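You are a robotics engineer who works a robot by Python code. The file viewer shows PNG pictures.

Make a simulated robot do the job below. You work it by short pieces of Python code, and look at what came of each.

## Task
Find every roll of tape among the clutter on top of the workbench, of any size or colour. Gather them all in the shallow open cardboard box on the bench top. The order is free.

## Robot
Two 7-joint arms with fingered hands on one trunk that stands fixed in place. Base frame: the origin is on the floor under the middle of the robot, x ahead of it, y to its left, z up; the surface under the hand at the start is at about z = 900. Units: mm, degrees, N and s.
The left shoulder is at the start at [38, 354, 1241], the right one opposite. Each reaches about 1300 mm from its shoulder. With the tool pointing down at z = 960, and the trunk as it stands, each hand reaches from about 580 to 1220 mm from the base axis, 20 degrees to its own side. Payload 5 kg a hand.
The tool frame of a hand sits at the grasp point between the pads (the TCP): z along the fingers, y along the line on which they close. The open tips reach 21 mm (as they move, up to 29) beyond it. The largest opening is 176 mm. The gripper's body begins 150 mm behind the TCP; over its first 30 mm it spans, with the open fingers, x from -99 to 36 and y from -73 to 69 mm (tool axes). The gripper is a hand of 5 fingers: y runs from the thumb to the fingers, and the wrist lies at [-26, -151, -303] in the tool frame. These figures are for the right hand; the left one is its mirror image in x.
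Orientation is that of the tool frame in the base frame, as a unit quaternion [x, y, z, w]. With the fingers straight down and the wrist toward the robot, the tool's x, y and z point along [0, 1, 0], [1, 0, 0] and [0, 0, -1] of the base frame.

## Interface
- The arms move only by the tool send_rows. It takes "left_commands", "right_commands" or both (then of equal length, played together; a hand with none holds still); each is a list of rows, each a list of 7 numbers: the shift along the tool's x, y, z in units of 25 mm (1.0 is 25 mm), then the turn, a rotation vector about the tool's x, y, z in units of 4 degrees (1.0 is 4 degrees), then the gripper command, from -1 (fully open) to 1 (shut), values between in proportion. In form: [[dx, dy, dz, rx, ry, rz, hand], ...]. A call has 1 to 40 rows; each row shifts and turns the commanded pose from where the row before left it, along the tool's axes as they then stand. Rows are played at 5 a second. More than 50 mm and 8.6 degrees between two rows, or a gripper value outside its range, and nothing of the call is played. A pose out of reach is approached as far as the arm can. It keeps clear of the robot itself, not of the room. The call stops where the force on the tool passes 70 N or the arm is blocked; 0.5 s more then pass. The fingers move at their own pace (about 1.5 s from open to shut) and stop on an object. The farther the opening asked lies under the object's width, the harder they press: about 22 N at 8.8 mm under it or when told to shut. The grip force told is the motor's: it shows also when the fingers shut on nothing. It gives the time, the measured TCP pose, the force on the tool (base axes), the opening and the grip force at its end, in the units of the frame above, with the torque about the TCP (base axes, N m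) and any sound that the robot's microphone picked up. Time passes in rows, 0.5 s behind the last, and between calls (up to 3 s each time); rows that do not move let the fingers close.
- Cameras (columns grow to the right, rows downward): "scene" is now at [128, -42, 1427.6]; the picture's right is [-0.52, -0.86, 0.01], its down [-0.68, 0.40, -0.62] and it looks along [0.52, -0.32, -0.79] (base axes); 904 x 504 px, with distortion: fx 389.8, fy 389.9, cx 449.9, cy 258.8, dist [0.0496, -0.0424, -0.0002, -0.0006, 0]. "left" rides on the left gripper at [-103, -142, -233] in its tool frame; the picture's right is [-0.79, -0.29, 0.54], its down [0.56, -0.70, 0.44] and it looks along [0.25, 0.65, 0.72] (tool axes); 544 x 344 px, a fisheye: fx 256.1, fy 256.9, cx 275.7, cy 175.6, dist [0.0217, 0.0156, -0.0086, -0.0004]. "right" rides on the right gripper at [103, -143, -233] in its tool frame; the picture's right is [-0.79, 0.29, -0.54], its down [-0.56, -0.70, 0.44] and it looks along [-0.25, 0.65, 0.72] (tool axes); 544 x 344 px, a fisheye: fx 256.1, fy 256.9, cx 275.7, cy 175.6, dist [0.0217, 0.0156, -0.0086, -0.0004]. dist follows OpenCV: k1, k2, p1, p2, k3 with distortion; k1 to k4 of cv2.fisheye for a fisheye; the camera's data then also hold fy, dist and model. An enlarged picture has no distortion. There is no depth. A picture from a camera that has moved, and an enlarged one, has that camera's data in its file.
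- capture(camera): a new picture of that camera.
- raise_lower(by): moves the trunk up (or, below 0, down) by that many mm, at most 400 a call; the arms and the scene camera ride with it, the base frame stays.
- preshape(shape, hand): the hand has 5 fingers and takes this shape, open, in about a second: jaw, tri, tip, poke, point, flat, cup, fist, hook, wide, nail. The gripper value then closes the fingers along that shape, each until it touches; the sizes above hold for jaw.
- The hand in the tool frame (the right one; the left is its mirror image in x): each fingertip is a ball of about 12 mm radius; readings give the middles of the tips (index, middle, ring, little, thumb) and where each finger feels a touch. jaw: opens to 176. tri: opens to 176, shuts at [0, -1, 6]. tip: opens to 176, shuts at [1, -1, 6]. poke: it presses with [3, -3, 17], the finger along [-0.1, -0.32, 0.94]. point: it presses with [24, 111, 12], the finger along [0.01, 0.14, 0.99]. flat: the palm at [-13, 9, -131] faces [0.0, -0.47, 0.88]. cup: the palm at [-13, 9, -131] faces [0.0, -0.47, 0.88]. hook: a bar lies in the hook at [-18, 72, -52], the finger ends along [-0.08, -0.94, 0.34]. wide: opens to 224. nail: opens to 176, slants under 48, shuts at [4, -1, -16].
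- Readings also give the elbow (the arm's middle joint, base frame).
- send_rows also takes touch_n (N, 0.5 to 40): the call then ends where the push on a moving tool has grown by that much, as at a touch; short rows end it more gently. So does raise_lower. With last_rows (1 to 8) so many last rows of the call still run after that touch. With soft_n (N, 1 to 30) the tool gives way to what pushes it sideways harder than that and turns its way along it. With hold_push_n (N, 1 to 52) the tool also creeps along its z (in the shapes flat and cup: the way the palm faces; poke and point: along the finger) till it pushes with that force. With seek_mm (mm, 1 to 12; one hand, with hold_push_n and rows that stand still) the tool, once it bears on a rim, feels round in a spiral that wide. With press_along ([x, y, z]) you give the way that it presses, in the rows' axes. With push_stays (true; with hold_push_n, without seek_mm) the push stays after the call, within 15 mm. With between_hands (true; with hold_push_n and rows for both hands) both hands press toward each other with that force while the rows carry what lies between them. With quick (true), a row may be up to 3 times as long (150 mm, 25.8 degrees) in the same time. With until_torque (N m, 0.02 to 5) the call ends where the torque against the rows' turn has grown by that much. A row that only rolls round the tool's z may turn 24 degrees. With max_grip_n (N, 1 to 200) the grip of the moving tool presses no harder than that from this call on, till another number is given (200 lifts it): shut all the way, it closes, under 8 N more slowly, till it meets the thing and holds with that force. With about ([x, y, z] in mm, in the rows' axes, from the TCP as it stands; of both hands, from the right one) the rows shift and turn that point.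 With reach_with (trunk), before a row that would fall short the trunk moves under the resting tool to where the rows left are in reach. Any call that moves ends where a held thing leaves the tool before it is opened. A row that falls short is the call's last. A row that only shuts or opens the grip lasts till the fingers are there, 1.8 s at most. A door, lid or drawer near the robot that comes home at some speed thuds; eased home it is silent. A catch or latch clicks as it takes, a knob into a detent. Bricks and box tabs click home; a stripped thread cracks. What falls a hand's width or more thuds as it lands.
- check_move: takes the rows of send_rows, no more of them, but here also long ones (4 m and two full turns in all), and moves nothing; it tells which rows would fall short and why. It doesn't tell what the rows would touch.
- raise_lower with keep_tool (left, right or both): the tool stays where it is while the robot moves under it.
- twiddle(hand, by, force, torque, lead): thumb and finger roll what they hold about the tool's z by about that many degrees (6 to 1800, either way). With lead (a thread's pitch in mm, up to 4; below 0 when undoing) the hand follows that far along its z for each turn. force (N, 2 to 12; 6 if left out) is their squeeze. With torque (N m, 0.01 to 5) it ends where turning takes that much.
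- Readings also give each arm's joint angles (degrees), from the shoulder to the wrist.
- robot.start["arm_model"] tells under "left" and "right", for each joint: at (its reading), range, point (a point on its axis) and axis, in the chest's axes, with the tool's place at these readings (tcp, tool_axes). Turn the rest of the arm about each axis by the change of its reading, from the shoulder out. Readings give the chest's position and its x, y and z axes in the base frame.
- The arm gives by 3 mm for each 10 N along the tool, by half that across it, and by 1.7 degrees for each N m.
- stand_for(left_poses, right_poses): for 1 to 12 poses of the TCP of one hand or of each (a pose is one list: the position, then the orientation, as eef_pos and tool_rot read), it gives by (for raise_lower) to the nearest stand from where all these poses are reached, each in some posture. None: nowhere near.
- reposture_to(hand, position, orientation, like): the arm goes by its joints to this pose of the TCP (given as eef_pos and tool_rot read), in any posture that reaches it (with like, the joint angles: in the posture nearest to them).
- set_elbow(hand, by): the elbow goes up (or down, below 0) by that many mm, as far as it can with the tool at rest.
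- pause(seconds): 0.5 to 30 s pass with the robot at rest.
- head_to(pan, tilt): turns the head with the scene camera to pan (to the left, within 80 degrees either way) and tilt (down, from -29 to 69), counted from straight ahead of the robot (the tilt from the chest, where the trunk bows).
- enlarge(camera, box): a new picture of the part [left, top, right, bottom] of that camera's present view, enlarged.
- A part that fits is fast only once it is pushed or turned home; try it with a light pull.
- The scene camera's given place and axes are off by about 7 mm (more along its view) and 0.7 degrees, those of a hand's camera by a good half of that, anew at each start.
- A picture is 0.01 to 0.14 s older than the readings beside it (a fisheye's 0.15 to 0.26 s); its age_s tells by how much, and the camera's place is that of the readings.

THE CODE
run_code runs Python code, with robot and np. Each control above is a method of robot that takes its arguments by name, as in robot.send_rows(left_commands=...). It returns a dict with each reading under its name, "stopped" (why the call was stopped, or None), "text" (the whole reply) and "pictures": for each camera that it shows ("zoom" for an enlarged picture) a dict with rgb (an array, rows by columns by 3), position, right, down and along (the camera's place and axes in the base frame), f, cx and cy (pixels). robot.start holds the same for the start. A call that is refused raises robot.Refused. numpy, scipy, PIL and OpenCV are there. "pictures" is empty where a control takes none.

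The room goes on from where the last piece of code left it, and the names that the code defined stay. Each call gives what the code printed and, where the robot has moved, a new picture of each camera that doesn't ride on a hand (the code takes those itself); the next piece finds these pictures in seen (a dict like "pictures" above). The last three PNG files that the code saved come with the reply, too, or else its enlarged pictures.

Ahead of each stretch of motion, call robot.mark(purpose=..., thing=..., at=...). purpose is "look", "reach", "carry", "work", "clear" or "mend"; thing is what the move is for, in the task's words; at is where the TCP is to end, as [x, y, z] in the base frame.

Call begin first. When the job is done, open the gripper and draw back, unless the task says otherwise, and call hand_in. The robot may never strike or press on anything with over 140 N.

Request:
begin()

```text
The code runs in /workdir/runs/start0.
t: 0.0
left_eef_pos: [660.4, -59.5, 1284.4]
left_tool_rot: [0.707, 0.708, 0.0, 0.0]
left_ft_force: [0.1, 0.0, 0.7]
left_moment: [-0.03, 0.02, 0.0]
left_grip_width: 175.8
left_grasp_force: 0.0
left_shape: jaw
left_fingertips: [[-11.2, 99.6, 5.9], [19.4, 99.8, 7.5], [48.7, 100.9, -0.4], [74.5, 98.3, -32.1], [-0.8, -101.1, 3.8]]
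left_joint angles: [107.7, 5.9, -61.6, 97.2, 66.7, -116.5, 79.7]
left_elbow: [517.9, 372.2, 1375.9]
right_eef_pos: [567.7, -570.6, 1254.8]
right_tool_rot: [0.706, 0.708, -0.001, 0.0]
right_ft_force: [-0.2, -0.5, 0.5]
right_moment: [0.03, 0.01, 0.0]
right_grip_width: 175.9
right_grasp_force: 0.0
right_shape: jaw
right_fingertips: [[10.6, 99.8, 6.0], [-19.2, 99.5, 6.8], [-48.0, 100.9, -0.2], [-74.9, 98.9, -31.7], [0.6, -101.1, 4.4]]
right_joint angles: [19.1, 106.7, 18.2, 120.8, 100.7, -77.6, 35.4]
right_elbow: [31.2, -830.1, 1398.6]
trunk travel left (down, up): [-400.0, 401.0]
chest position: [35.4, -0.4, 1242.1]
chest axes: [[0.9964, 0.0, -0.0844], [0.0, 1.0, 0.0001], [0.0844, -0.0001, 0.9964]]
head pan, tilt: [-31.2, 51.3]
at 0 s; pictures: scene
```

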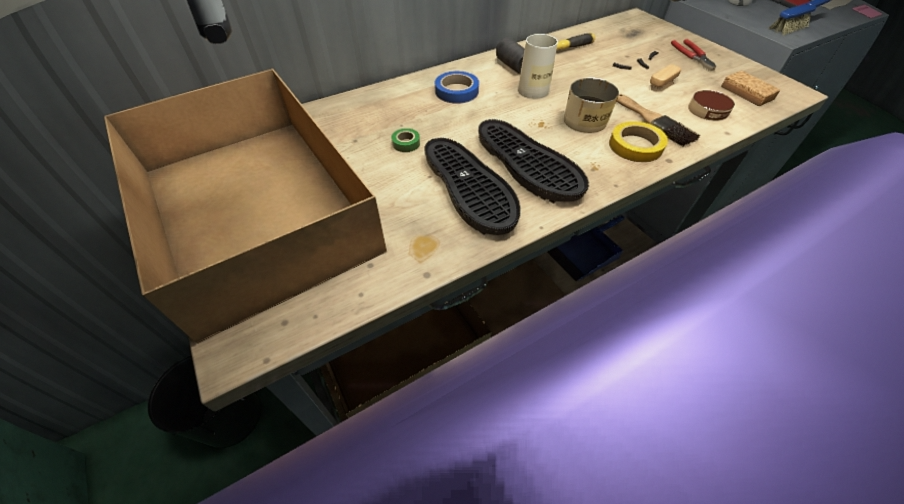

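```python
from PIL import Image
import cv2, json
print(robot.start.keys())
s=robot.start['pictures']['scene']
print({k:v for k,v in s.items() if k!='rgb'})
def save(p,name,scale=1):
    im=Image.fromarray(p['rgb'])
    if scale!=1: im=im.resize((int(im.width*scale),int(im.height*scale)),Image.LANCZOS)
    im.save(name)
r=robot.enlarge(camera='scene',box=[370,10,850,250]); z1=r['pictures']['zoom']; save(z1,'z1.png')
print({k:v for k,v in z1.items() if k!='rgb'}, z1['rgb'].shape)
L=robot.capture(camera='left')['pictures']['left']; save(L,'L.png',2)
R=robot.capture(camera='right')['pictures']['right']; save(R,'R.png',2)
print({k:v for k,v in R.items() if k!='rgb'})
print(json.dumps(robot.start['arm_model'],default=str))
```

```text
dict_keys(['stopped', 'text', 't', 'left_eef_pos', 'left_tool_rot', 'left_ft_force', 'left_moment', 'left_grip_width', 'left_grasp_force', 'left_shape', 'left_fingertips', 'left_joint angles', 'left_elbow', 'right_eef_pos', 'right_tool_rot', 'right_ft_force', 'right_moment', 'right_grip_width', 'right_grasp_force', 'right_shape', 'right_fingertips', 'right_joint angles', 'right_elbow', 'trunk travel left (down, up)', 'chest position', 'chest axes', 'head pan, tilt', 'pictures', 'arm_model'])
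{'position': array([ 128. ,  -42. , 1427.6]), 'right': array([-0.5172, -0.8558,  0.0073]), 'down': array([-0.6763,  0.4035, -0.6162]), 'along': array([ 0.5244, -0.3237, -0.7875]), 'f': 389.8, 'cx': 449.9, 'cy': 258.8, 'fy': 389.9, 'dist': array([ 0.0496, -0.0424, -0.0002, -0.0006,  0.    ]), 'model': 'radial', 'age_s': 0.1}
{'position': array([ 128. ,  -42. , 1427.6]), 'right': array([-0.5172, -0.8558,  0.0073]), 'down': array([-0.6763,  0.4035, -0.6162]), 'along': array([ 0.5244, -0.3237, -0.7875]), 'f': 718.5, 'cx': 146.8, 'cy': 496.1, 'age_s': 0.1} (506, 904, 3)
{'position': array([ 424.2, -465.8, 1489.3]), 'right': array([ 0.2898, -0.7898,  0.5406]), 'down': array([-0.7009, -0.5598, -0.442 ]), 'along': array([ 0.6517, -0.2508, -0.7158]), 'f': 256.1, 'cx': 275.7, 'cy': 175.6, 'fy': 256.9, 'dist': array([ 0.0217,  0.0156, -0.0086, -0.0004]), 'model': 'fisheye', 'age_s': 0.19}
{"left": {"at": [107.72, 5.87, -61.58, 97.2, 66.72, -116.52, 79.69], "range": [[-66.0, 170.0], [-23.0, 147.0], [-147.0, 147.0], [2.0, 144.0], [-164.0, 164.0], [-115.0, 115.0], [-172.0, 172.0]], "point": [[2.2, 268.5, -0.6], [2.2, 354.3, -0.6], [143.5, 369.6, 46.8], [470.6, 373.2, 175.0], [477.6, 243.0, 253.1], [420.0, -32.9, 389.9], [457.3, -32.9, 349.4]], "axis": [[0.0, -1.0, 0.0001], [-0.3181, 0.0001, 0.9481], [-0.9431, -0.1023, -0.3164], [0.3259, -0.4736, -0.8183], [0.1838, 0.8807, -0.4365], [-0.7231, -0.1797, -0.667], [-0.6779, -0.0011, 0.7352]], "slides": [false, false, false, false, false, false, false], "tcp": [599.9, -58.9, 103.6], "tool_axes": [[-0.0013, 1.0, 0.0003], [0.9951, 0.0013, 0.0989], [0.0989, 0.0004, -0.9951]]}, "right": {"at": [19.09, 106.71, 18.24, 120.84, 100.69, -77.64, 35.39], "range": [[-66.0, 170.0], [-23.0, 147.0], [-147.0, 147.0], [2.0, 144.0], [-164.0, 164.0], [-115.0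, 115.0], [-172.0, 172.0]], "point": [[2.2, -268.2, -0.6], [2.2, -354.0, -0.5], [-12.4, -497.4, 40.0], [-17.6, -828.8, 156.7], [101.8, -773.5, 232.8], [330.3, -595.5, 352.3], [367.5, -595.5, 311.8]], "axis": [[0.0, -1.0, 0.0001], [-0.9402, 0.0, -0.3406], [-0.0979, -0.9578, 0.2704], [-0.6041, 0.2731, 0.7487], [0.7293, 0.5682, 0.3811], [0.4278, -0.8134, 0.3942], [0.6777, 0.0001, -0.7353]], "slides": [false, false, false, false, false, false, false], "tcp": [510.1, -569.4, 65.9], "tool_axes": [[-0.0024, 1.0, -0.0021], [0.9951, 0.0026, 0.0987], [0.0987, -0.0019, -0.9951]]}}
at 0 s; pictures: z1.png, L.png, R.png
```

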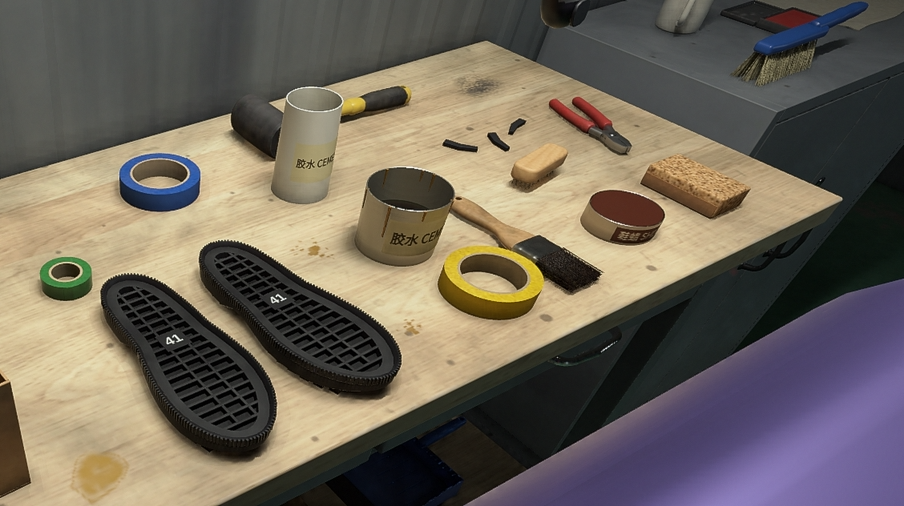

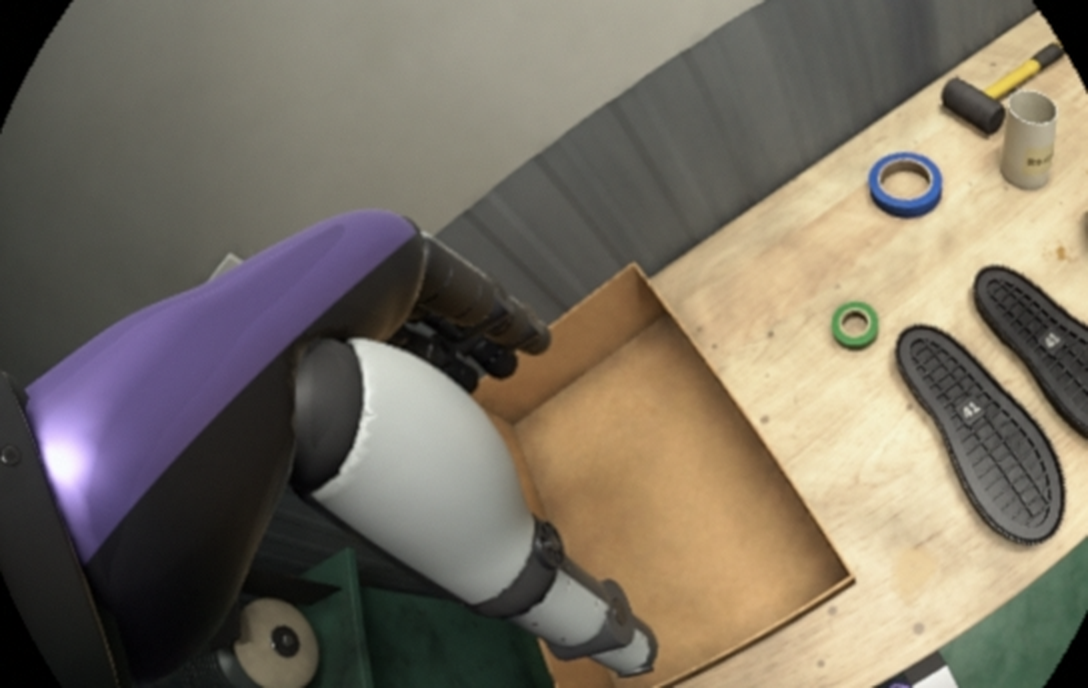

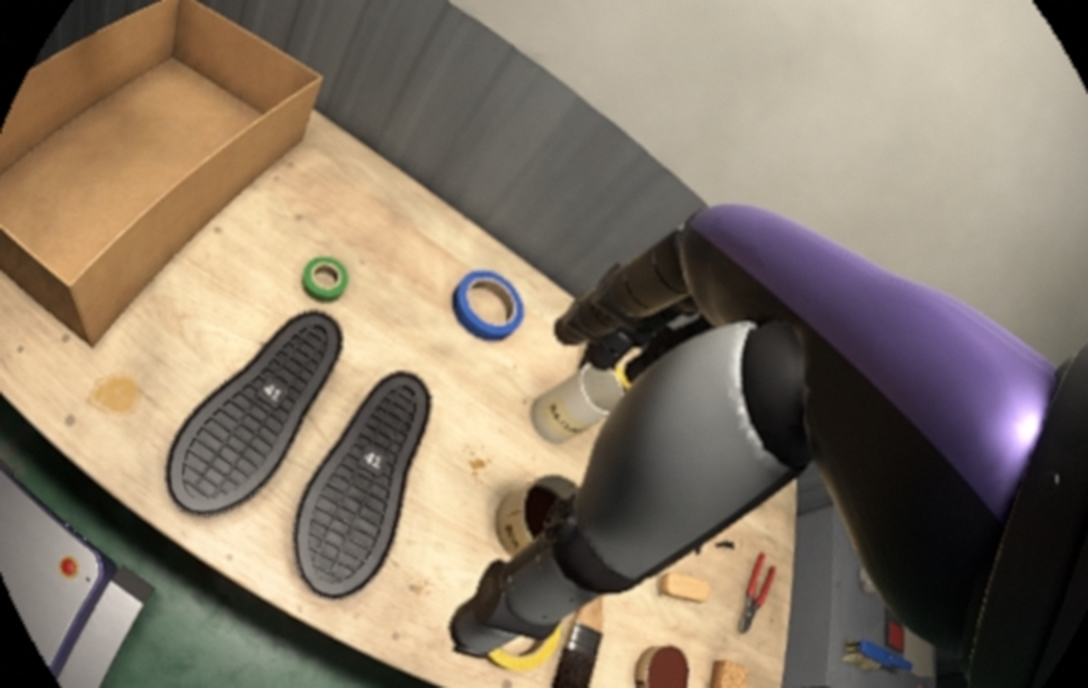

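```python
def zoom(cam,box,name):
    p=robot.enlarge(camera=cam,box=box)['pictures']['zoom']; save(p,name); return p
zA=zoom('scene',[380,60,500,160],'zA.png')
zB=zoom('scene',[555,65,745,175],'zB.png')
zC=zoom('scene',[480,5,680,115],'zC.png')
for z in (zA,zB,zC): print({k:v for k,v in z.items() if k!='rgb'}, z['rgb'].shape)
```

```text
{'position': array([ 128. ,  -42. , 1427.6]), 'right': array([-0.5172, -0.8558,  0.0073]), 'down': array([-0.6763,  0.4035, -0.6162]), 'along': array([ 0.5244, -0.3237, -0.7875]), 'f': 2005.6, 'cx': 502.5, 'cy': 1012.3, 'age_s': 0.1} (506, 904, 3)
{'position': array([ 128. ,  -42. , 1427.6]), 'right': array([-0.5172, -0.8558,  0.0073]), 'down': array([-0.6763,  0.4035, -0.6162]), 'along': array([ 0.5244, -0.3237, -0.7875]), 'f': 1812.3, 'cx': -468.4, 'cy': 890.7, 'age_s': 0.1} (506, 904, 3)
{'position': array([ 128. ,  -42. , 1427.6]), 'right': array([-0.5172, -0.8558,  0.0073]), 'down': array([-0.6763,  0.4035, -0.6162]), 'along': array([ 0.5244, -0.3237, -0.7875]), 'f': 1783.3, 'cx': -136.3, 'cy': 1150.7, 'age_s': 0.1} (506, 904, 3)
at 0 s; pictures: zA.png, zB.png, zC.png
```

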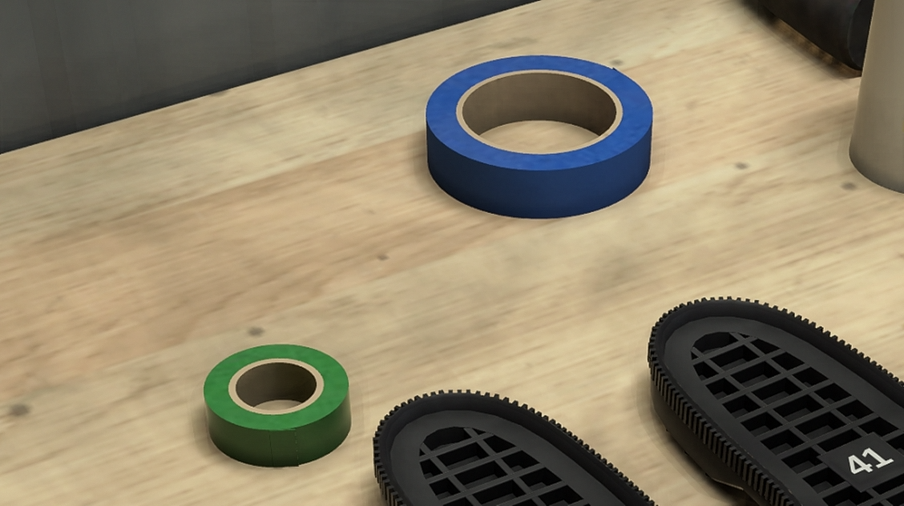

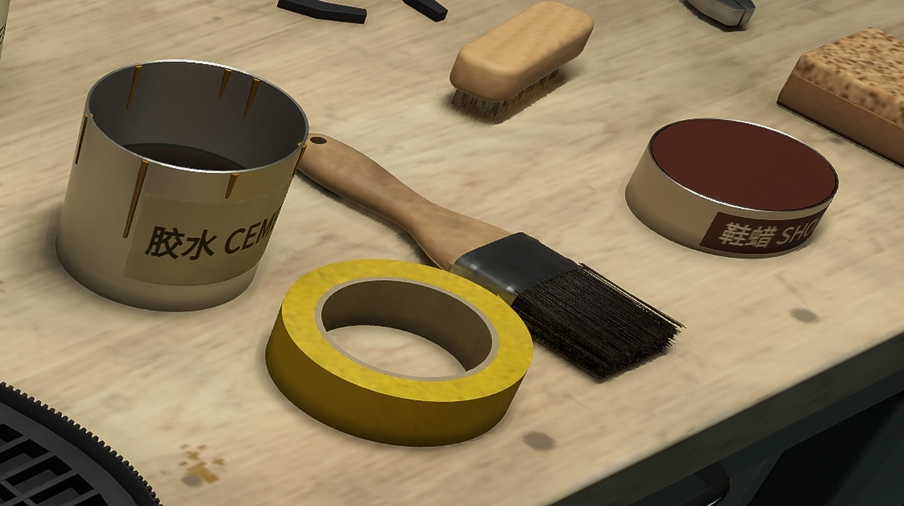

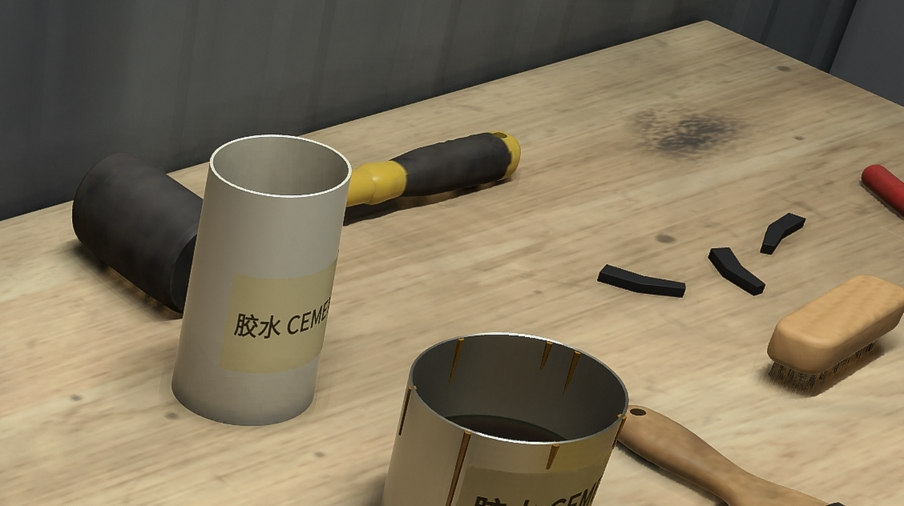

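```python
from scipy.spatial.transform import Rotation as Rot
from scipy.optimize import least_squares
S=robot.start['pictures']['scene']
def basis(p): return np.array([p['right'],p['down'],p['along']],float)
def Kof(p): return np.array([[p['f'],0,p['cx']],[0,p.get('fy',p['f']),p['cy']],[0,0,1]],float)
def ray(p,u,v):
    pt=np.array([[[u,v]]],float)
    if p.get('model')=='fisheye': n=cv2.fisheye.undistortPoints(pt,Kof(p),np.array(p['dist'],float))[0,0]
    elif p.get('model')=='radial': n=cv2.undistortPoints(pt,Kof(p),np.array(p['dist'],float))[0,0]
    else: n=[(u-p['cx'])/p['f'],(v-p['cy'])/p['f']]
    d=np.array([n[0],n[1],1])@basis(p); return d/np.linalg.norm(d)
def proj(p,X):
    X=np.atleast_2d(np.array(X,float)); c=(X-p['position'])@basis(p).T
    if p.get('model')=='fisheye':
        r=np.hypot(c[:,0],c[:,1]); th=np.arctan2(r,c[:,2]); k=p['dist']
        td=th*(1+k[0]*th**2+k[1]*th**4+k[2]*th**6+k[3]*th**8)
        return np.c_[p['cx']+p['f']*td*c[:,0]/r, p['cy']+p['fy']*td*c[:,1]/r]
    if p.get('model')=='radial':
        return cv2.projectPoints(c,np.zeros(3),np.zeros(3),Kof(p),np.array(p['dist'],float))[0][:,0]
    return np.c_[p['cx']+p['f']*c[:,0]/c[:,2],p['cy']+p['f']*c[:,1]/c[:,2]]
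def onz(p,u,v,z):
    d=ray(p,u,v); return p['position']+d*(z-p['position'][2])/d[2]
def tri(obs):
    A=np.zeros((3,3));b=np.zeros(3)
    for p,u,v in obs:
        d=ray(p,u,v);M=np.eye(3)-np.outer(d,d);A+=M;b+=M@p['position']
    X=np.linalg.solve(A,b)
    return X.round(1),[round(float(np.linalg.norm(np.cross(X-p['position'],ray(p,u,v)))),1) for p,u,v in obs]
np.set_printoptions(suppress=True,precision=1,linewidth=160)
print('green top',tri([(zA,276.5,386),(L,855/2,324/2),(R,326/2,275/2)]))
print('blue top',tri([(zA,539,111),(L,906/2,179/2),(R,490/2,300/2)]))
print('box near right top',tri([(S,375,197),(L,853/2,579/2),(R,72/2,287/2)]))
print('box far right top',tri([(S,274,69),(L,636/2,263/2),(R,322/2,77/2)]))
print('box near right bottom',tri([(S,386,250),(R,93/2,345/2)]))
print('stain',tri([(S,424,246),(L,913/2,573/2),(R,115/2,394/2)]))
print('41',tri([(S,464,174),(L,971/2,410/2),(R,273/2,391/2)]))
for n,(u,v) in dict(fl=(213,410),fl2=(192,345),fr=(827,97),br=(637,9),bl=(303,103)).items(): print(n,onz(S,u,v,900))
zD=zoom('scene',[90,50,400,360],'zD.png')
zL=zoom('left',[380,10,544,190],'zL.png')
zR=zoom('right',[130,110,330,344],'zR.png')
```

```text
green top (array([ 805.8, -337.7,  926.1]), [7.1, 2.8, 8.7])
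blue top (array([ 929.1, -543.5,  936.2]), [8.3, 0.9, 8.9])
box near right top (array([ 550.7, -168.4, 1031.7]), [3.9, 5.1, 7.6])
box far right top (array([1000.9, -148.3, 1035.7]), [8.7, 0.9, 8.4])
box near right bottom (array([ 553.9, -168.5,  907.8]), [6.6, 6.6])
stain (array([ 525.2, -228.3,  909.7]), [5.4, 3.4, 7.3])
41 (array([ 632. , -377.9,  930. ]), [5.9, 3.2, 8.7])
fl [423.5 134.  900. ]
fl2 [534.6 141.4 900. ]
fr [  433.9 -1365.    900. ]
br [ 1072.2 -1356.8   900. ]
bl [1077.5 -200.6  900. ]
at 0 s; pictures: zD.png, zL.png, zR.png
```

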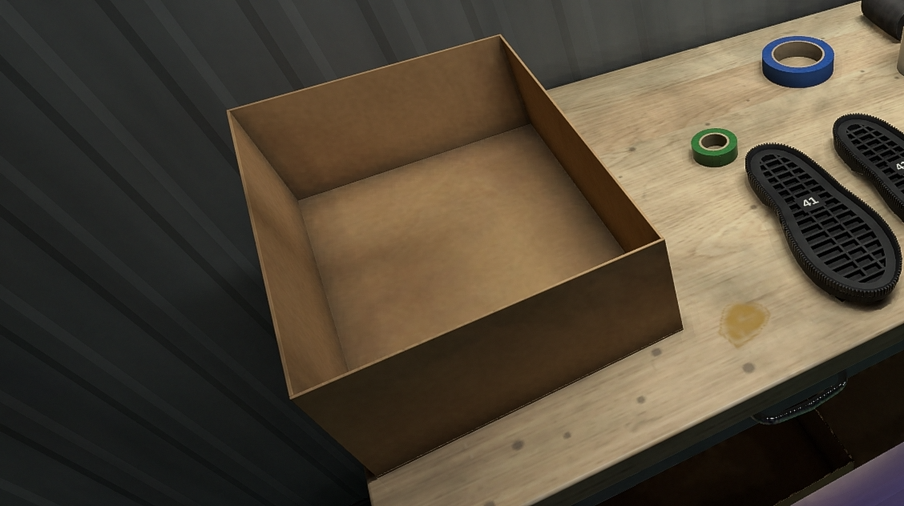

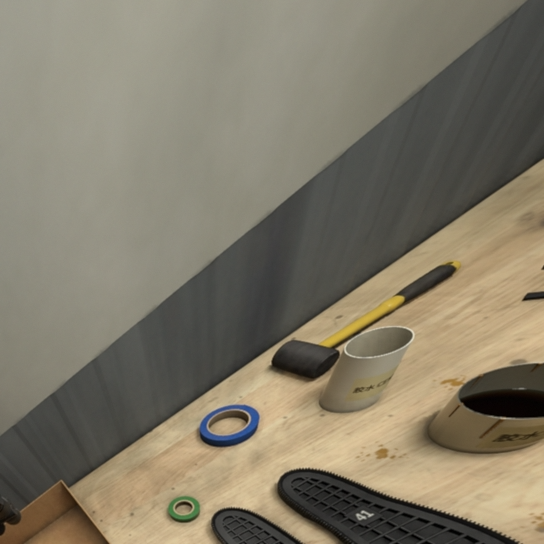

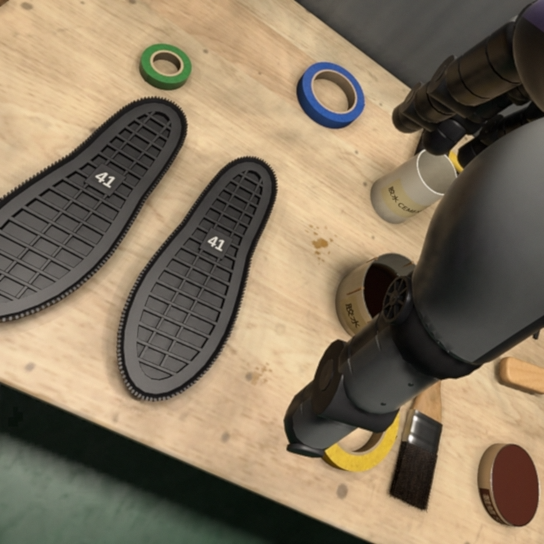

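```python
def ortho(p,z,x0=380,x1=1120,y0=-1420,y1=220,res=1.0):
    xs=np.arange(x1,x0,-res); ys=np.arange(y1,y0,-res)
    YY,XX=np.meshgrid(ys,xs)
    P=np.c_[XX.ravel(),YY.ravel(),np.full(XX.size,z)]
    c=(P-p['position'])@basis(p).T
    if p.get('model')=='radial':
        x=c[:,0]/c[:,2];y=c[:,1]/c[:,2];r2=x*x+y*y;k=p['dist']
        g=1+k[0]*r2+k[1]*r2*r2
        uv=np.c_[p['cx']+p['f']*(x*g+2*k[2]*x*y+k[3]*(r2+2*x*x)),p['cy']+p['fy']*(y*g+k[2]*(r2+2*y*y)+2*k[3]*x*y)]
    else: uv=proj(p,P)
    if p.get('model')!='fisheye': uv[c[:,2]<=0]=-1
    uv=uv.astype(np.float32).reshape(XX.shape+(2,))
    return cv2.remap(p['rgb'],uv[...,0],uv[...,1],cv2.INTER_CUBIC)
oS,oL,oR=[ortho(p,900) for p in (S,L,R)]
Image.fromarray(oS).save('oS.png');Image.fromarray(oL).save('oL.png');Image.fromarray(oR).save('oR.png')
```

```text
at 0 s; pictures: oS.png, oL.png, oR.png
```

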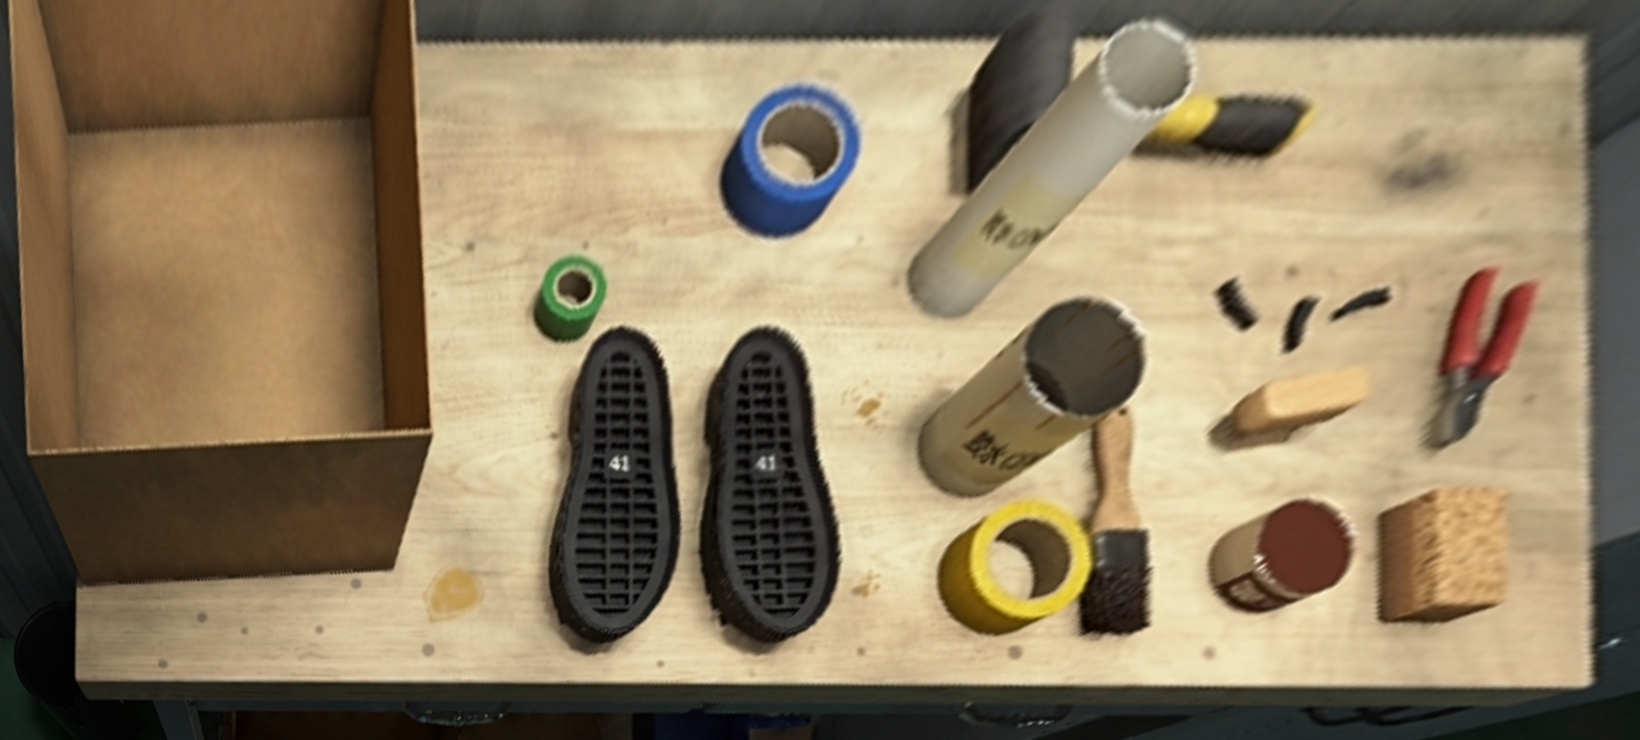

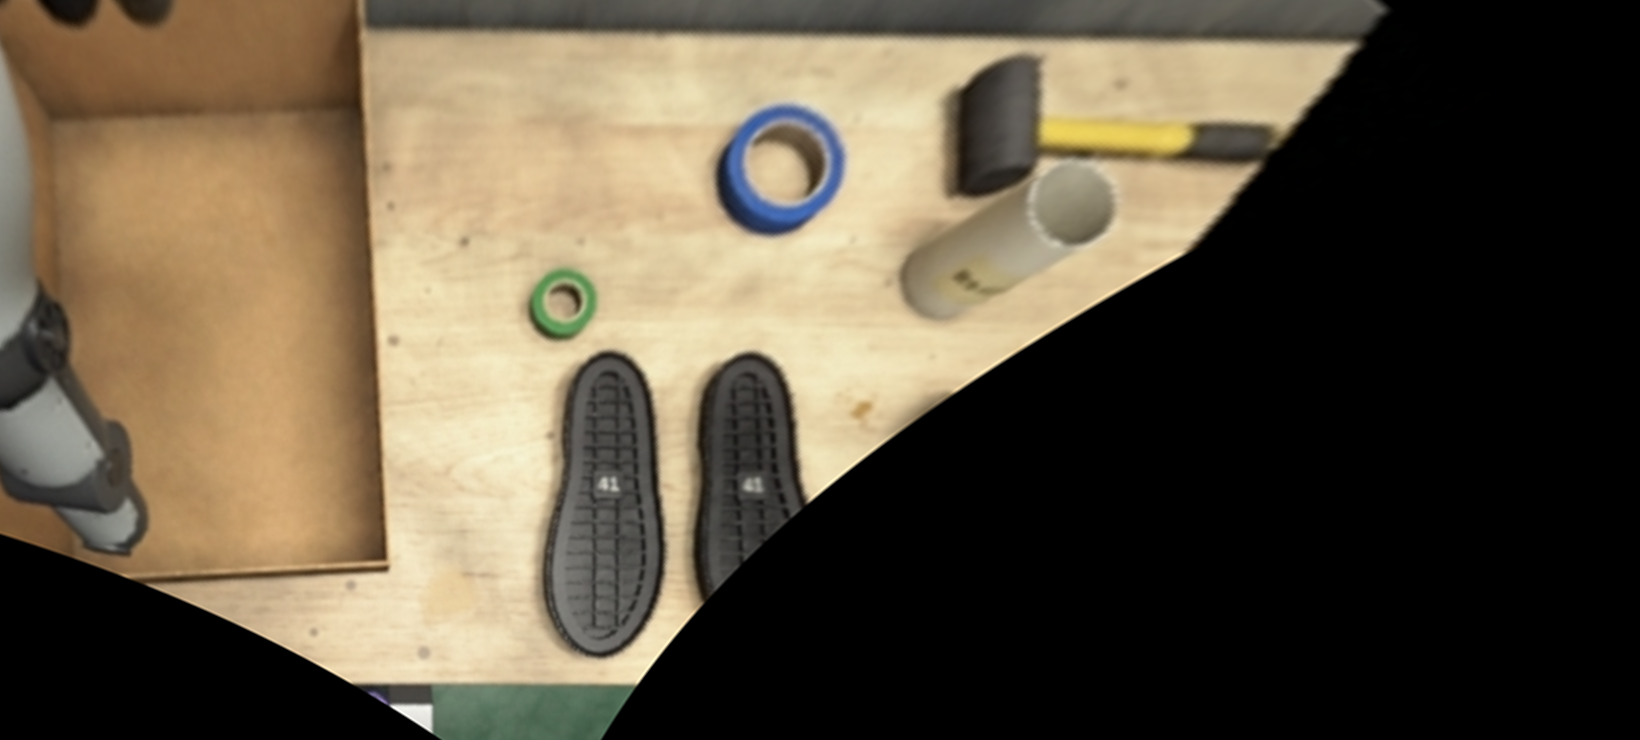

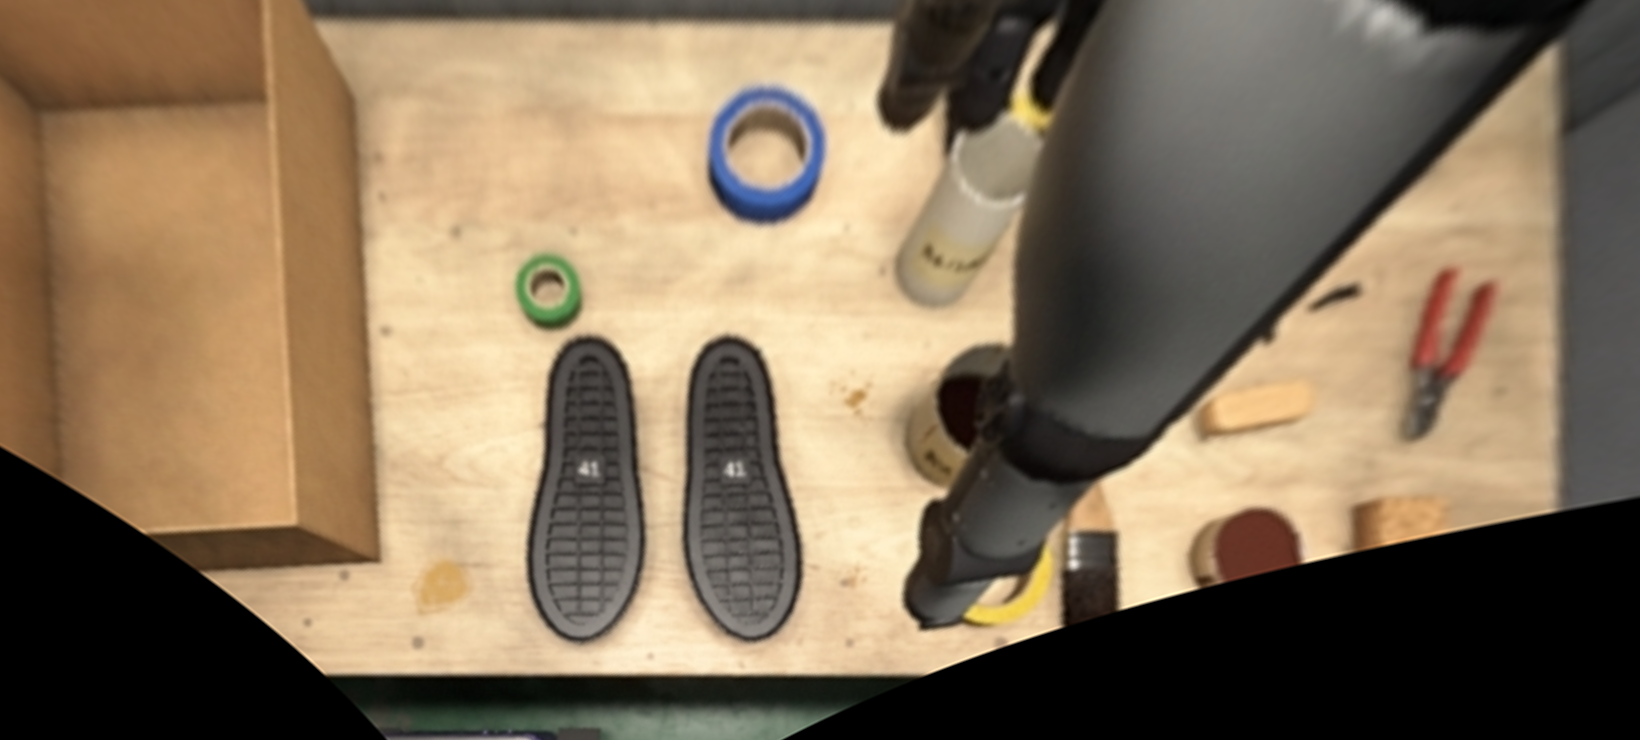

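```python
def o2px(p,c,r): return proj(p,[1120-r,220-c,900])[0]
cams={'S':S,'L':L,'R':R}
flat=[dict(S=(469,246),L=(464,241),R=(456,231)),dict(S=(585,245),L=(581,241),R=(574,231)),dict(S=(356,583),L=(351,585),R=(344,576)),
dict(S=(319,630),L=(314,632),R=(308,622)),dict(S=(428,650),L=(423,652),R=(418,642)),dict(S=(869,406),L=(862,409),R=(855,398)),
dict(S=(554,436),L=(550,436)),dict(S=(660,664),R=(650,656)),dict(S=(861,651),R=(850,642)),dict(L=(393,341),R=(385,330)),dict(L=(391,205),R=(383,197)),
dict(S=(860,240),L=(853,240),R=(846,227)),dict(S=(1015,652),R=(1001,642)),dict(S=(395,569),R=(379,560))]
free=[dict(S=(619,463),L=(608,484),R=(589,469)),dict(S=(766,463),L=(752,485),R=(735,469)),dict(S=(431,431),L=(388,567),R=(297,526)),
dict(S=(574,286),L=(563,300),R=(548,286)),dict(S=(800,142),L=(785,162),R=(767,145)),dict(S=(1146,67),L=(1073,201)),dict(S=(1303,549),R=(1256,553)),dict(S=(1490,268),R=(1449,268)),dict(S=(1530,283),R=(1488,283)),dict(S=(1388,295),R=(1359,290))]
def rays_of(d): return {k:ray(cams[k],*o2px(cams[k],*v)) for k,v in d.items()}
FR=[rays_of(d) for d in flat]; GR=[rays_of(d) for d in free]
GR.append({'S':ray(S,274,69),'L':ray(L,318,131.5),'R':ray(R,161,38.5)})
keys=['S','L','R']
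def unpack(x):
    c={k:(x[6*i:6*i+3],Rot.from_rotvec(np.radians(x[6*i+3:6*i+6]))) for i,k in enumerate(keys)}
    return c,x[18],x[19:19+2*len(FR)].reshape(-1,2),x[19+2*len(FR):].reshape(-1,3)
def res(x):
    c,z,F,G=unpack(x); out=[]
    for i,k in enumerate(keys):
        s=1 if k=='S' else .6
        out+=list(x[6*i:6*i+3]/(4.5*s))+list(x[6*i+3:6*i+6]/(.42*s))
    out.append((z-900)/8)
    for P,rs,sg in [(np.r_[f,z],r,.0016) for f,r in zip(F,FR)]+[(g,r,.003) for g,r in zip(G,GR)]:
        for k,d in rs.items():
            v=P-cams[k]['position']-c[k][0]; v/=np.linalg.norm(v)
            out+=list(np.cross(v,c[k][1].apply(d))/sg)
    return np.array(out)
x0=np.r_[np.zeros(18),900,np.ravel([[1120-list(d.values())[0][1],220-list(d.values())[0][0]] for d in flat]),np.ravel([[1120-list(d.values())[0][1],220-list(d.values())[0][0],930] for d in free]),1000,-150,1030]
sol=least_squares(res,x0,loss='soft_l1'); CC,ZT,F,G=unpack(sol.x)
np.set_printoptions(precision=2)
print(sol.x[:18].reshape(3,6),ZT,sol.cost); print(G)
cov=np.linalg.inv(sol.jac.T@sol.jac); print(np.sqrt(np.diag(cov))[:23])
def fix(p,k):
    # correction carried in camera axes
    B0=basis(cams[k]); dp=B0@CC[k][0]; rv=B0@CC[k][1].as_rotvec()
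    B=basis(p); q=dict(p); q['position']=p['position']+dp@B
    Rr=Rot.from_rotvec(rv@B)
    for n in('right','down','along'): q[n]=Rr.apply(p[n])
    return q
```

```text
[[-0.29 -1.32  1.62  0.45 -0.38  0.37]
 [ 4.05  0.91 -1.05 -0.02 -0.06  0.1 ]
 [-3.53 -0.41 -0.03 -0.17  0.11 -0.15]] 904.6886195725797 11.58015158699678
[[  635.67  -376.24   928.33]
 [  635.51  -514.84   927.64]
 [  551.54  -166.08  1033.4 ]
 [  814.4   -335.97   921.35]
 [  943.95  -546.32   927.34]
 [  844.45  -713.51  1023.75]
 [  553.64 -1011.73   929.5 ]
 [  831.19 -1207.84   920.47]
 [  817.05 -1246.35   920.  ]
 [  815.82 -1129.48   912.36]
 [ 1006.89  -145.45  1034.09]]
[3.65 3.29 3.12 0.19 0.2  0.21 4.12 2.38 2.25 0.19 0.23 0.2  3.69 2.49 2.11 0.22 0.21 0.2  5.62 6.7  3.02 6.73 3.18]
at 0 s; pictures: none, as the robot has not moved
```

```python
from scipy.spatial import ConvexHull
ZT=903.0
def cylpts(cx,cy,r,z0,z1,n=90):
    a=np.linspace(0,2*np.pi,n,endpoint=False)
    return np.r_[np.c_[cx+r*np.cos(a),cy+r*np.sin(a),np.full(n,z0)],np.c_[cx+r*np.cos(a),cy+r*np.sin(a),np.full(n,z1)]]
def mask(p,col):
    h=cv2.cvtColor(cv2.GaussianBlur(p['rgb'],(3,3),0),cv2.COLOR_RGB2HSV).astype(int)
    H,Sa,V=h[...,0],h[...,1],h[...,2]
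    m={'green':(H>38)&(H<85)&(Sa>80),'blue':(H>98)&(H<125)&(Sa>100),'yellow':(H>18)&(H<35)&(Sa>190)}[col]
    m=cv2.morphologyEx(m.astype(np.uint8),cv2.MORPH_OPEN,np.ones((3,3)))
    return m
def fitroll(p,col,init,zt):
    m=mask(p,col); cs,_=cv2.findContours(m,cv2.RETR_EXTERNAL,cv2.CHAIN_APPROX_NONE)
    c=max(cs,key=cv2.contourArea)[:,0].astype(float)
    a=np.linspace(0,2*np.pi,36,endpoint=False); D=np.c_[np.cos(a),np.sin(a)]
    sup=(c@D.T).max(0)+.5
    f=lambda x:(proj(p,cylpts(x[0],x[1],x[2],zt,zt+x[3]))@D.T).max(0)-sup
    s=least_squares(f,init); return s.x,np.abs(s.fun).max()
zAf,zBf,zCf=[fix(z,'S') for z in(zA,zB,zC)]; Sf=fix(S,'S'); Lf=fix(L,'L'); Rf=fix(R,'R')
for zt in (900,903,906):
    print(zt,fitroll(zAf,'green',[810,-340,30,20],zt),fitroll(zAf,'blue',[940,-545,50,25],zt),fitroll(zBf,'yellow',[540,-775,55,25],zt))
for n,(u,v) in dict(can_l=(56,245),can_f=(170,311),can_r=(258,275),brush_tip1=(601,381),brush_tip2=(683,328),brush_ferrule=(452,272),brush_end=(318,145)).items(): print(n,onz(zBf,u,v,903))
for z in (975,980,985,990): print(z,[onz(zBf,u,v,z)[:2] for u,v in[(86,103),(308,128),(180,60),(210,171)]])
for n,(u,v) in dict(nl=(141,294),nr=(375,197),fr=(274,69),fl=(105,116)).items(): print(n,onz(Sf,u,v,1032))
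```

```text
900 (array([ 816.64, -338.93,   30.3 ,   19.76]), np.float64(4.564732194062593)) (array([ 946.99, -550.79,   55.52,   24.74]), np.float64(2.0225771294211654)) (array([ 546.49, -766.2 ,   55.71,   25.03]), np.float64(3.523601970145151))
903 (array([ 812.74, -337.26,   30.13,   19.64]), np.float64(4.564732200128319)) (array([ 942.35, -547.91,   55.21,   24.6 ]), np.float64(2.0225770844306794)) (array([ 544.12, -762.1 ,   55.4 ,   24.88]), np.float64(3.5236018376022287))
906 (array([ 808.83, -335.58,   29.96,   19.53]), np.float64(4.564732325970908)) (array([ 937.7 , -545.03,   54.89,   24.46]), np.float64(2.0225770927810913)) (array([ 541.74, -758.01,   55.08,   24.74]), np.float64(3.5236019308893987))
can_l [ 706.63 -698.88  903.  ]
can_f [ 633.75 -708.78  903.  ]
can_r [ 633.96 -768.05  903.  ]
brush_tip1 [ 487.02 -843.84  903.  ]
brush_tip2 [ 494.81 -912.61  903.  ]
brush_ferrule [ 585.66 -853.43  903.  ]
brush_end [ 706.93 -884.72  903.  ]
975 [array([ 712.84, -702.06]), array([ 641.06, -776.77]), array([ 720.18, -769.76]), array([ 637.1 , -710.21])]
980 [array([ 706.4, -694.8]), array([ 635.41, -768.69]), array([ 713.66, -761.76]), array([ 631.49, -702.87])]
985 [array([ 699.96, -687.55]), array([ 629.75, -760.62]), array([ 707.14, -753.77]), array([ 625.88, -695.53])]
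990 [array([ 693.52, -680.3 ]), array([ 624.1 , -752.55]), array([ 700.62, -745.77]), array([ 620.27, -688.19])]
nl [ 539.86  142.22 1032.  ]
nr [ 552.6 -166.5 1032. ]
fr [1007.78 -145.68 1032.  ]
fl [ 994.51  162.64 1032.  ]
at 0 s; pictures: none, as the robot has not moved
```

```python
from scipy.interpolate import BSpline
def Ryaw(a):
    a=np.radians(a); y=np.array([np.cos(a),np.sin(a),0]); z=np.array([0,0,-1.]); return Rot.from_matrix(np.c_[np.cross(y,z),y,z])
last=dict(robot.start)
def pose(h): return np.array(last[h+'_eef_pos'],float),Rot.from_quat(last[h+'_tool_rot'])
def gcmd(w): return float(np.clip(1-2*w/176,-1,1))
def curve(pts,n=400):
    pts=np.array(pts,float); k=min(3,len(pts)-1); m=len(pts)
    t=np.r_[np.zeros(k),np.linspace(0,1,m-k+1),np.ones(k)]
    return BSpline(t,pts,k)(np.linspace(0,1,n))
def plan(h,pts,R1,g0,g1,vmax=44,acc=14,turn=(0,1),gw=(0,.8),start=None,vend=0):
    p0,R0=start or pose(h)
    C=curve([p0]+list(pts)); s=np.r_[0,np.cumsum(np.linalg.norm(np.diff(C,axis=0),axis=1))]; Ltot=s[-1]
    rv=(R0.inv()*R1).as_rotvec()
    sm=lambda u,w:(lambda x:x*x*(3-2*x))(np.clip((u-w[0])/(w[1]-w[0]),0,1))
    n=1
    while True:
        i=np.arange(n); v=np.minimum(vmax,np.minimum(acc*(i+.7),vend+acc*(n-i-.3)))
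        if v.sum()>=Ltot:
            u=np.cumsum(v)/v.sum(); a=sm(u,turn)
            if np.degrees(np.linalg.norm(rv))*np.diff(np.r_[0,a]).max()<8.2: break
        n+=1
    P=np.c_[[np.interp(u*Ltot,s,C[:,j]) for j in range(3)]].T
    rows=[];p,Rr=p0,R0
    for j in range(n):
        Rn=R0*Rot.from_rotvec(rv*a[j])
        rows.append([*map(float,Rr.inv().apply(P[j]-p)/25),*map(float,np.degrees((Rr.inv()*Rn).as_rotvec())/4),float(g0+(g1-g0)*sm(u[j],gw))])
        p,Rr=P[j],Rn
    return rows,P
def show(r,h):
    print('t',r['t'],'stopped:',r['stopped'])
    for k in('eef_pos','tool_rot','ft_force','moment','grip_width','grasp_force','fingertips','joint angles','elbow'): print(' ',k,r.get(h+'_'+k))
    for ln in r['text'].split('\n'):
        if not ln.startswith(('left_','right_','t:','chest axes','head','trunk')) or 'touch' in ln: print('  |',ln)
def send(h,rows,**kw):
    global last
    r=robot.send_rows(**{h+'_commands':rows},**kw); last=r; show(r,h); return r
def pl(p,yaw): return [*map(float,p),*map(float,Ryaw(yaw).as_quat())]
print(robot.stand_for(left_poses=[pl([813,-337,930],-40),pl([813,-337,1100],-40),pl([775,-65,1100],-20),pl([775,-65,930],-20)],
  right_poses=[pl([544,-762,930],-40),pl([544,-762,1100],-40),pl([942,-548,930],5),pl([942,-548,1100],5),pl([690,40,930],10),pl([860,40,1100],10),pl([860,40,930],10)])['text'])
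rows,P=plan('left',[[760,-240,1240],[811,-339,1130],[811,-339,1000]],Ryaw(-40),-1,gcmd(100),turn=(0,.8))
print(len(rows));print(P)
print(robot.check_move(left_commands=rows)['text'])
# sole heels
for u,v in [(374,446),(385,412),(410,395),(455,390),(500,397),(545,418)]: print(onz(zAf,u,v,928))
```

```text
by: None
14
[[ 664.71  -67.32 1282.42]
 [ 675.12  -86.22 1277.18]
 [ 691.43 -115.95 1267.48]
 [ 709.99 -149.94 1253.87]
 [ 727.95 -183.02 1237.51]
 [ 745.13 -214.81 1218.05]
 [ 761.24 -244.82 1195.16]
 [ 775.93 -272.35 1168.51]
 [ 788.73 -296.48 1137.91]
 [ 799.07 -316.13 1103.43]
 [ 806.41 -330.15 1065.61]
 [ 809.99 -337.05 1031.25]
 [ 810.92 -338.84 1009.14]
 [ 811.   -339.   1000.  ]]
every row is in reach
left fingertips at the last pose, as now bent (base frame): [[880.0, -410.0, 995.0], [899.0, -387.0, 994.0], [919.0, -366.0, 1001.0], [934.0, -343.0, 1033.0], [733.0, -273.0, 997.0]]
[ 746.15 -348.99  928.  ]
[ 764.1  -363.94  928.  ]
[ 769.09 -378.62  928.  ]
[ 762.43 -396.54  928.  ]
[ 748.45 -410.23  928.  ]
[ 726.34 -418.75  928.  ]
at 0 s; pictures: scene
```

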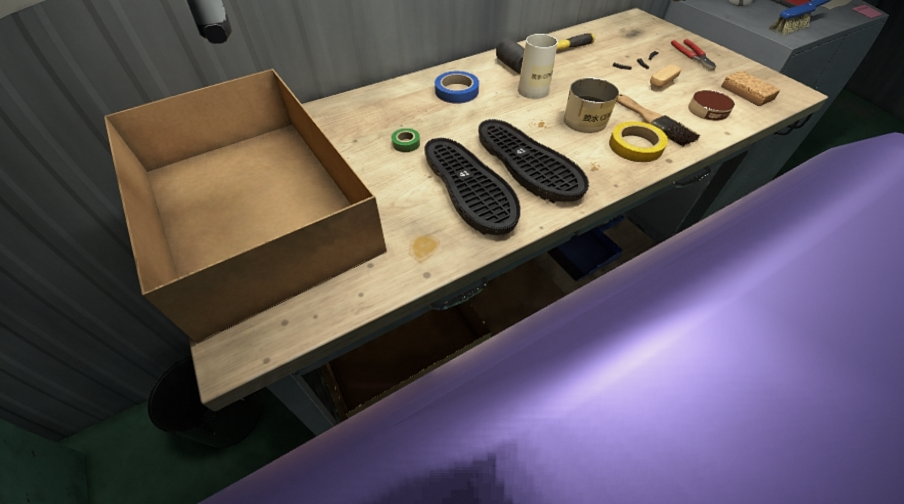

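```python
for h,lst in dict(left=[([813,-337,930],-40),([813,-337,1100],-40),([775,-65,1100],-20),([775,-65,930],-20)],
  right=[([544,-762,930],-40),([544,-762,1100],-40),([942,-548,930],5),([942,-548,930],-12),([942,-548,1100],5),([690,40,930],10),([690,40,930],30),([860,40,1100],10),([860,40,930],10),([860,40,930],30),([860,0,930],30)]).items():
    for p,y in lst:
        print(h,p,y,robot.stand_for(**{h+'_poses':[pl(p,y)]})['text'])
```

```text
left [813, -337, 930] -40 by: 0.0
left [813, -337, 1100] -40 by: 0.0
left [775, -65, 1100] -20 by: 0.0
left [775, -65, 930] -20 by: 0.0
right [544, -762, 930] -40 by: 0.0
right [544, -762, 1100] -40 by: 0.0
right [942, -548, 930] 5 by: -100.0
right [942, -548, 930] -12 by: 0.0
right [942, -548, 1100] 5 by: 0.0
right [690, 40, 930] 10 by: 0.0
right [690, 40, 930] 30 by: 100.0
right [860, 40, 1100] 10 by: 200.0
right [860, 40, 930] 10 by: 0.0
right [860, 40, 930] 30 by: -200.0
right [860, 0, 930] 30 by: 0.0
at 0 s; pictures: scene
```

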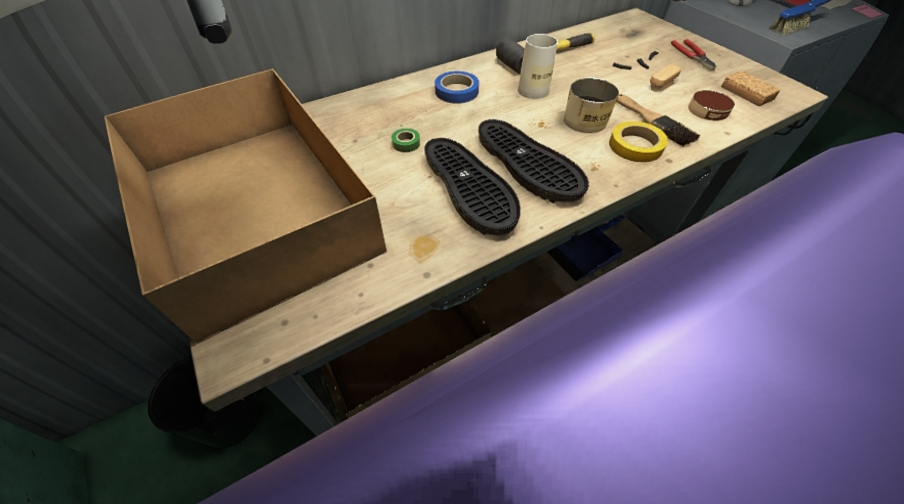

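```python
def chain(h,lst):
    p,Rr=pose(h); rows=[]
    for q,y in lst:
        Rn=Ryaw(y) if np.isscalar(y) else y; q=np.array(q,float)
        rows.append([*map(float,Rr.inv().apply(q-p)/25),*map(float,np.degrees((Rr.inv()*Rn).as_rotvec())/4),-1.]); p,Rr=q,Rn
    return robot.check_move(**{h+'_commands':rows})['text']
print(chain('left',[([811,-339,1130],-40),([811,-339,928],-40),([811,-339,1100],-40),([775,-65,1100],-20),([775,-65,930],-20),([775,-65,1120],-20),([700,400,1150],0)]))
print(chain('right',[([544,-762,1100],-40),([544,-762,928],-40),([544,-762,1100],-40),([620,-400,1100],-10)]))
print(chain('right',[([942,-548,1100],0),([942,-548,928],0),([942,-548,1100],0),([900,-350,1100],10)]))
print(chain('right',[([942,-548,1100],-12),([942,-548,928],-12),([942,-548,1100],-12),([900,-350,1100],10)]))
```

```text
every row is in reach
left fingertips at the last pose, as now bent (base frame): [[799.0, 390.0, 1145.0], [799.0, 420.0, 1145.0], [800.0, 449.0, 1152.0], [797.0, 476.0, 1184.0], [598.0, 401.0, 1147.0]]
every row is in reach
right fingertips at the last pose, as now bent (base frame): [[719.0, -406.0, 1096.0], [713.0, -435.0, 1095.0], [709.0, -464.0, 1102.0], [702.0, -490.0, 1134.0], [519.0, -382.0, 1097.0]]
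every row is in reach
right fingertips at the last pose, as now bent (base frame): [[995.0, -321.0, 1096.0], [1000.0, -350.0, 1096.0], [1006.0, -379.0, 1103.0], [1008.0, -406.0, 1135.0], [799.0, -367.0, 1098.0]]
every row is in reach
right fingertips at the last pose, as now bent (base frame): [[995.0, -321.0, 1096.0], [1000.0, -350.0, 1096.0], [1006.0, -379.0, 1103.0], [1008.0, -406.0, 1135.0], [799.0, -367.0, 1098.0]]
at 0 s; pictures: scene
```

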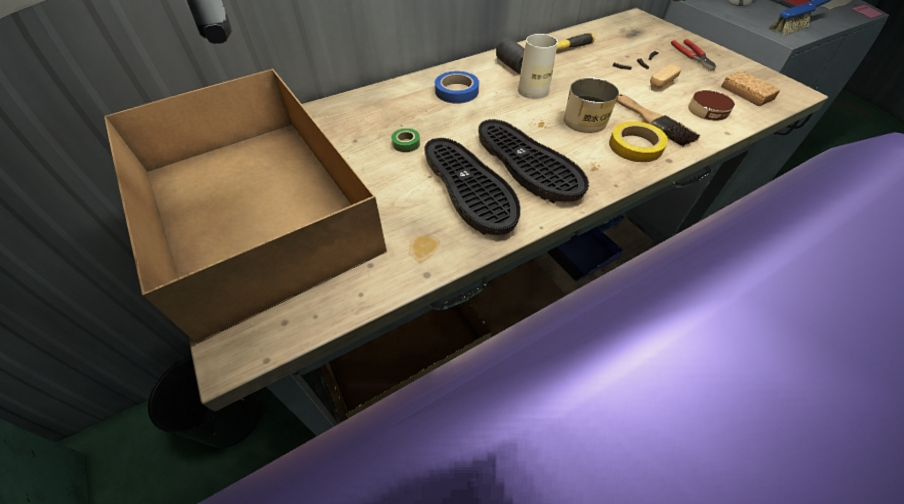

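```python
robot.mark(purpose='reach',thing='green roll of tape',at=[811,-339,930])
r=send('left',rows)
L1=robot.capture(camera='left')['pictures']['left']; L1f=fix(L1,'L')
def overlay(p,items,name,scale=2):
    im=cv2.resize(p['rgb'],None,fx=scale,fy=scale,interpolation=cv2.INTER_CUBIC)
    for X,col in items:
        for u,v in proj(p,X): cv2.circle(im,(int(round((u+.5)*scale-.5)),int(round((v+.5)*scale-.5))),1,col,-1)
    Image.fromarray(im).save(name)
def tips(h):
    p,Rr=pose(h); return p+Rr.apply(np.array(last[h+'_fingertips'],float))
overlay(L1f,[(cylpts(812.7,-337.3,30,903,922.6,40),(255,0,0)),(cylpts(942,-548,55,903,927.6,40),(255,0,0)),(tips('left'),(0,255,255))],'L1.png')
print(tips('left'))
```

```text
t 4.0 stopped: None
  eef_pos [809.8, -337.6, 1002.8]
  tool_rot [0.907, 0.422, 0.001, 0.001]
  ft_force [0.2, 0.2, -0.2]
  moment [0.0, -0.02, 0.02]
  grip_width 100.2
  grasp_force 0.0
  fingertips [[-9.8, 62.5, 7.5], [19.0, 62.4, 6.4], [48.7, 63.7, 0.4], [75.0, 67.2, -21.0], [0.5, -63.7, 5.0]]
  joint angles [100.2, -13.1, -90.9, 58.7, 74.1, -60.0, 37.4]
  elbow [510.3, 206.4, 1299.6]
  | left joints allow a turn about the tool's z of: [40.0, -30.0]
  | chest position: [35.5, -0.3, 1248.5]
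[[ 851.32 -385.36  995.46]
 [ 869.79 -363.26  996.58]
 [ 889.9  -341.38 1002.62]
 [ 909.46 -323.49 1024.05]
 [ 761.41 -296.19  997.63]]
at 4 s; pictures: scene, L1.png
```

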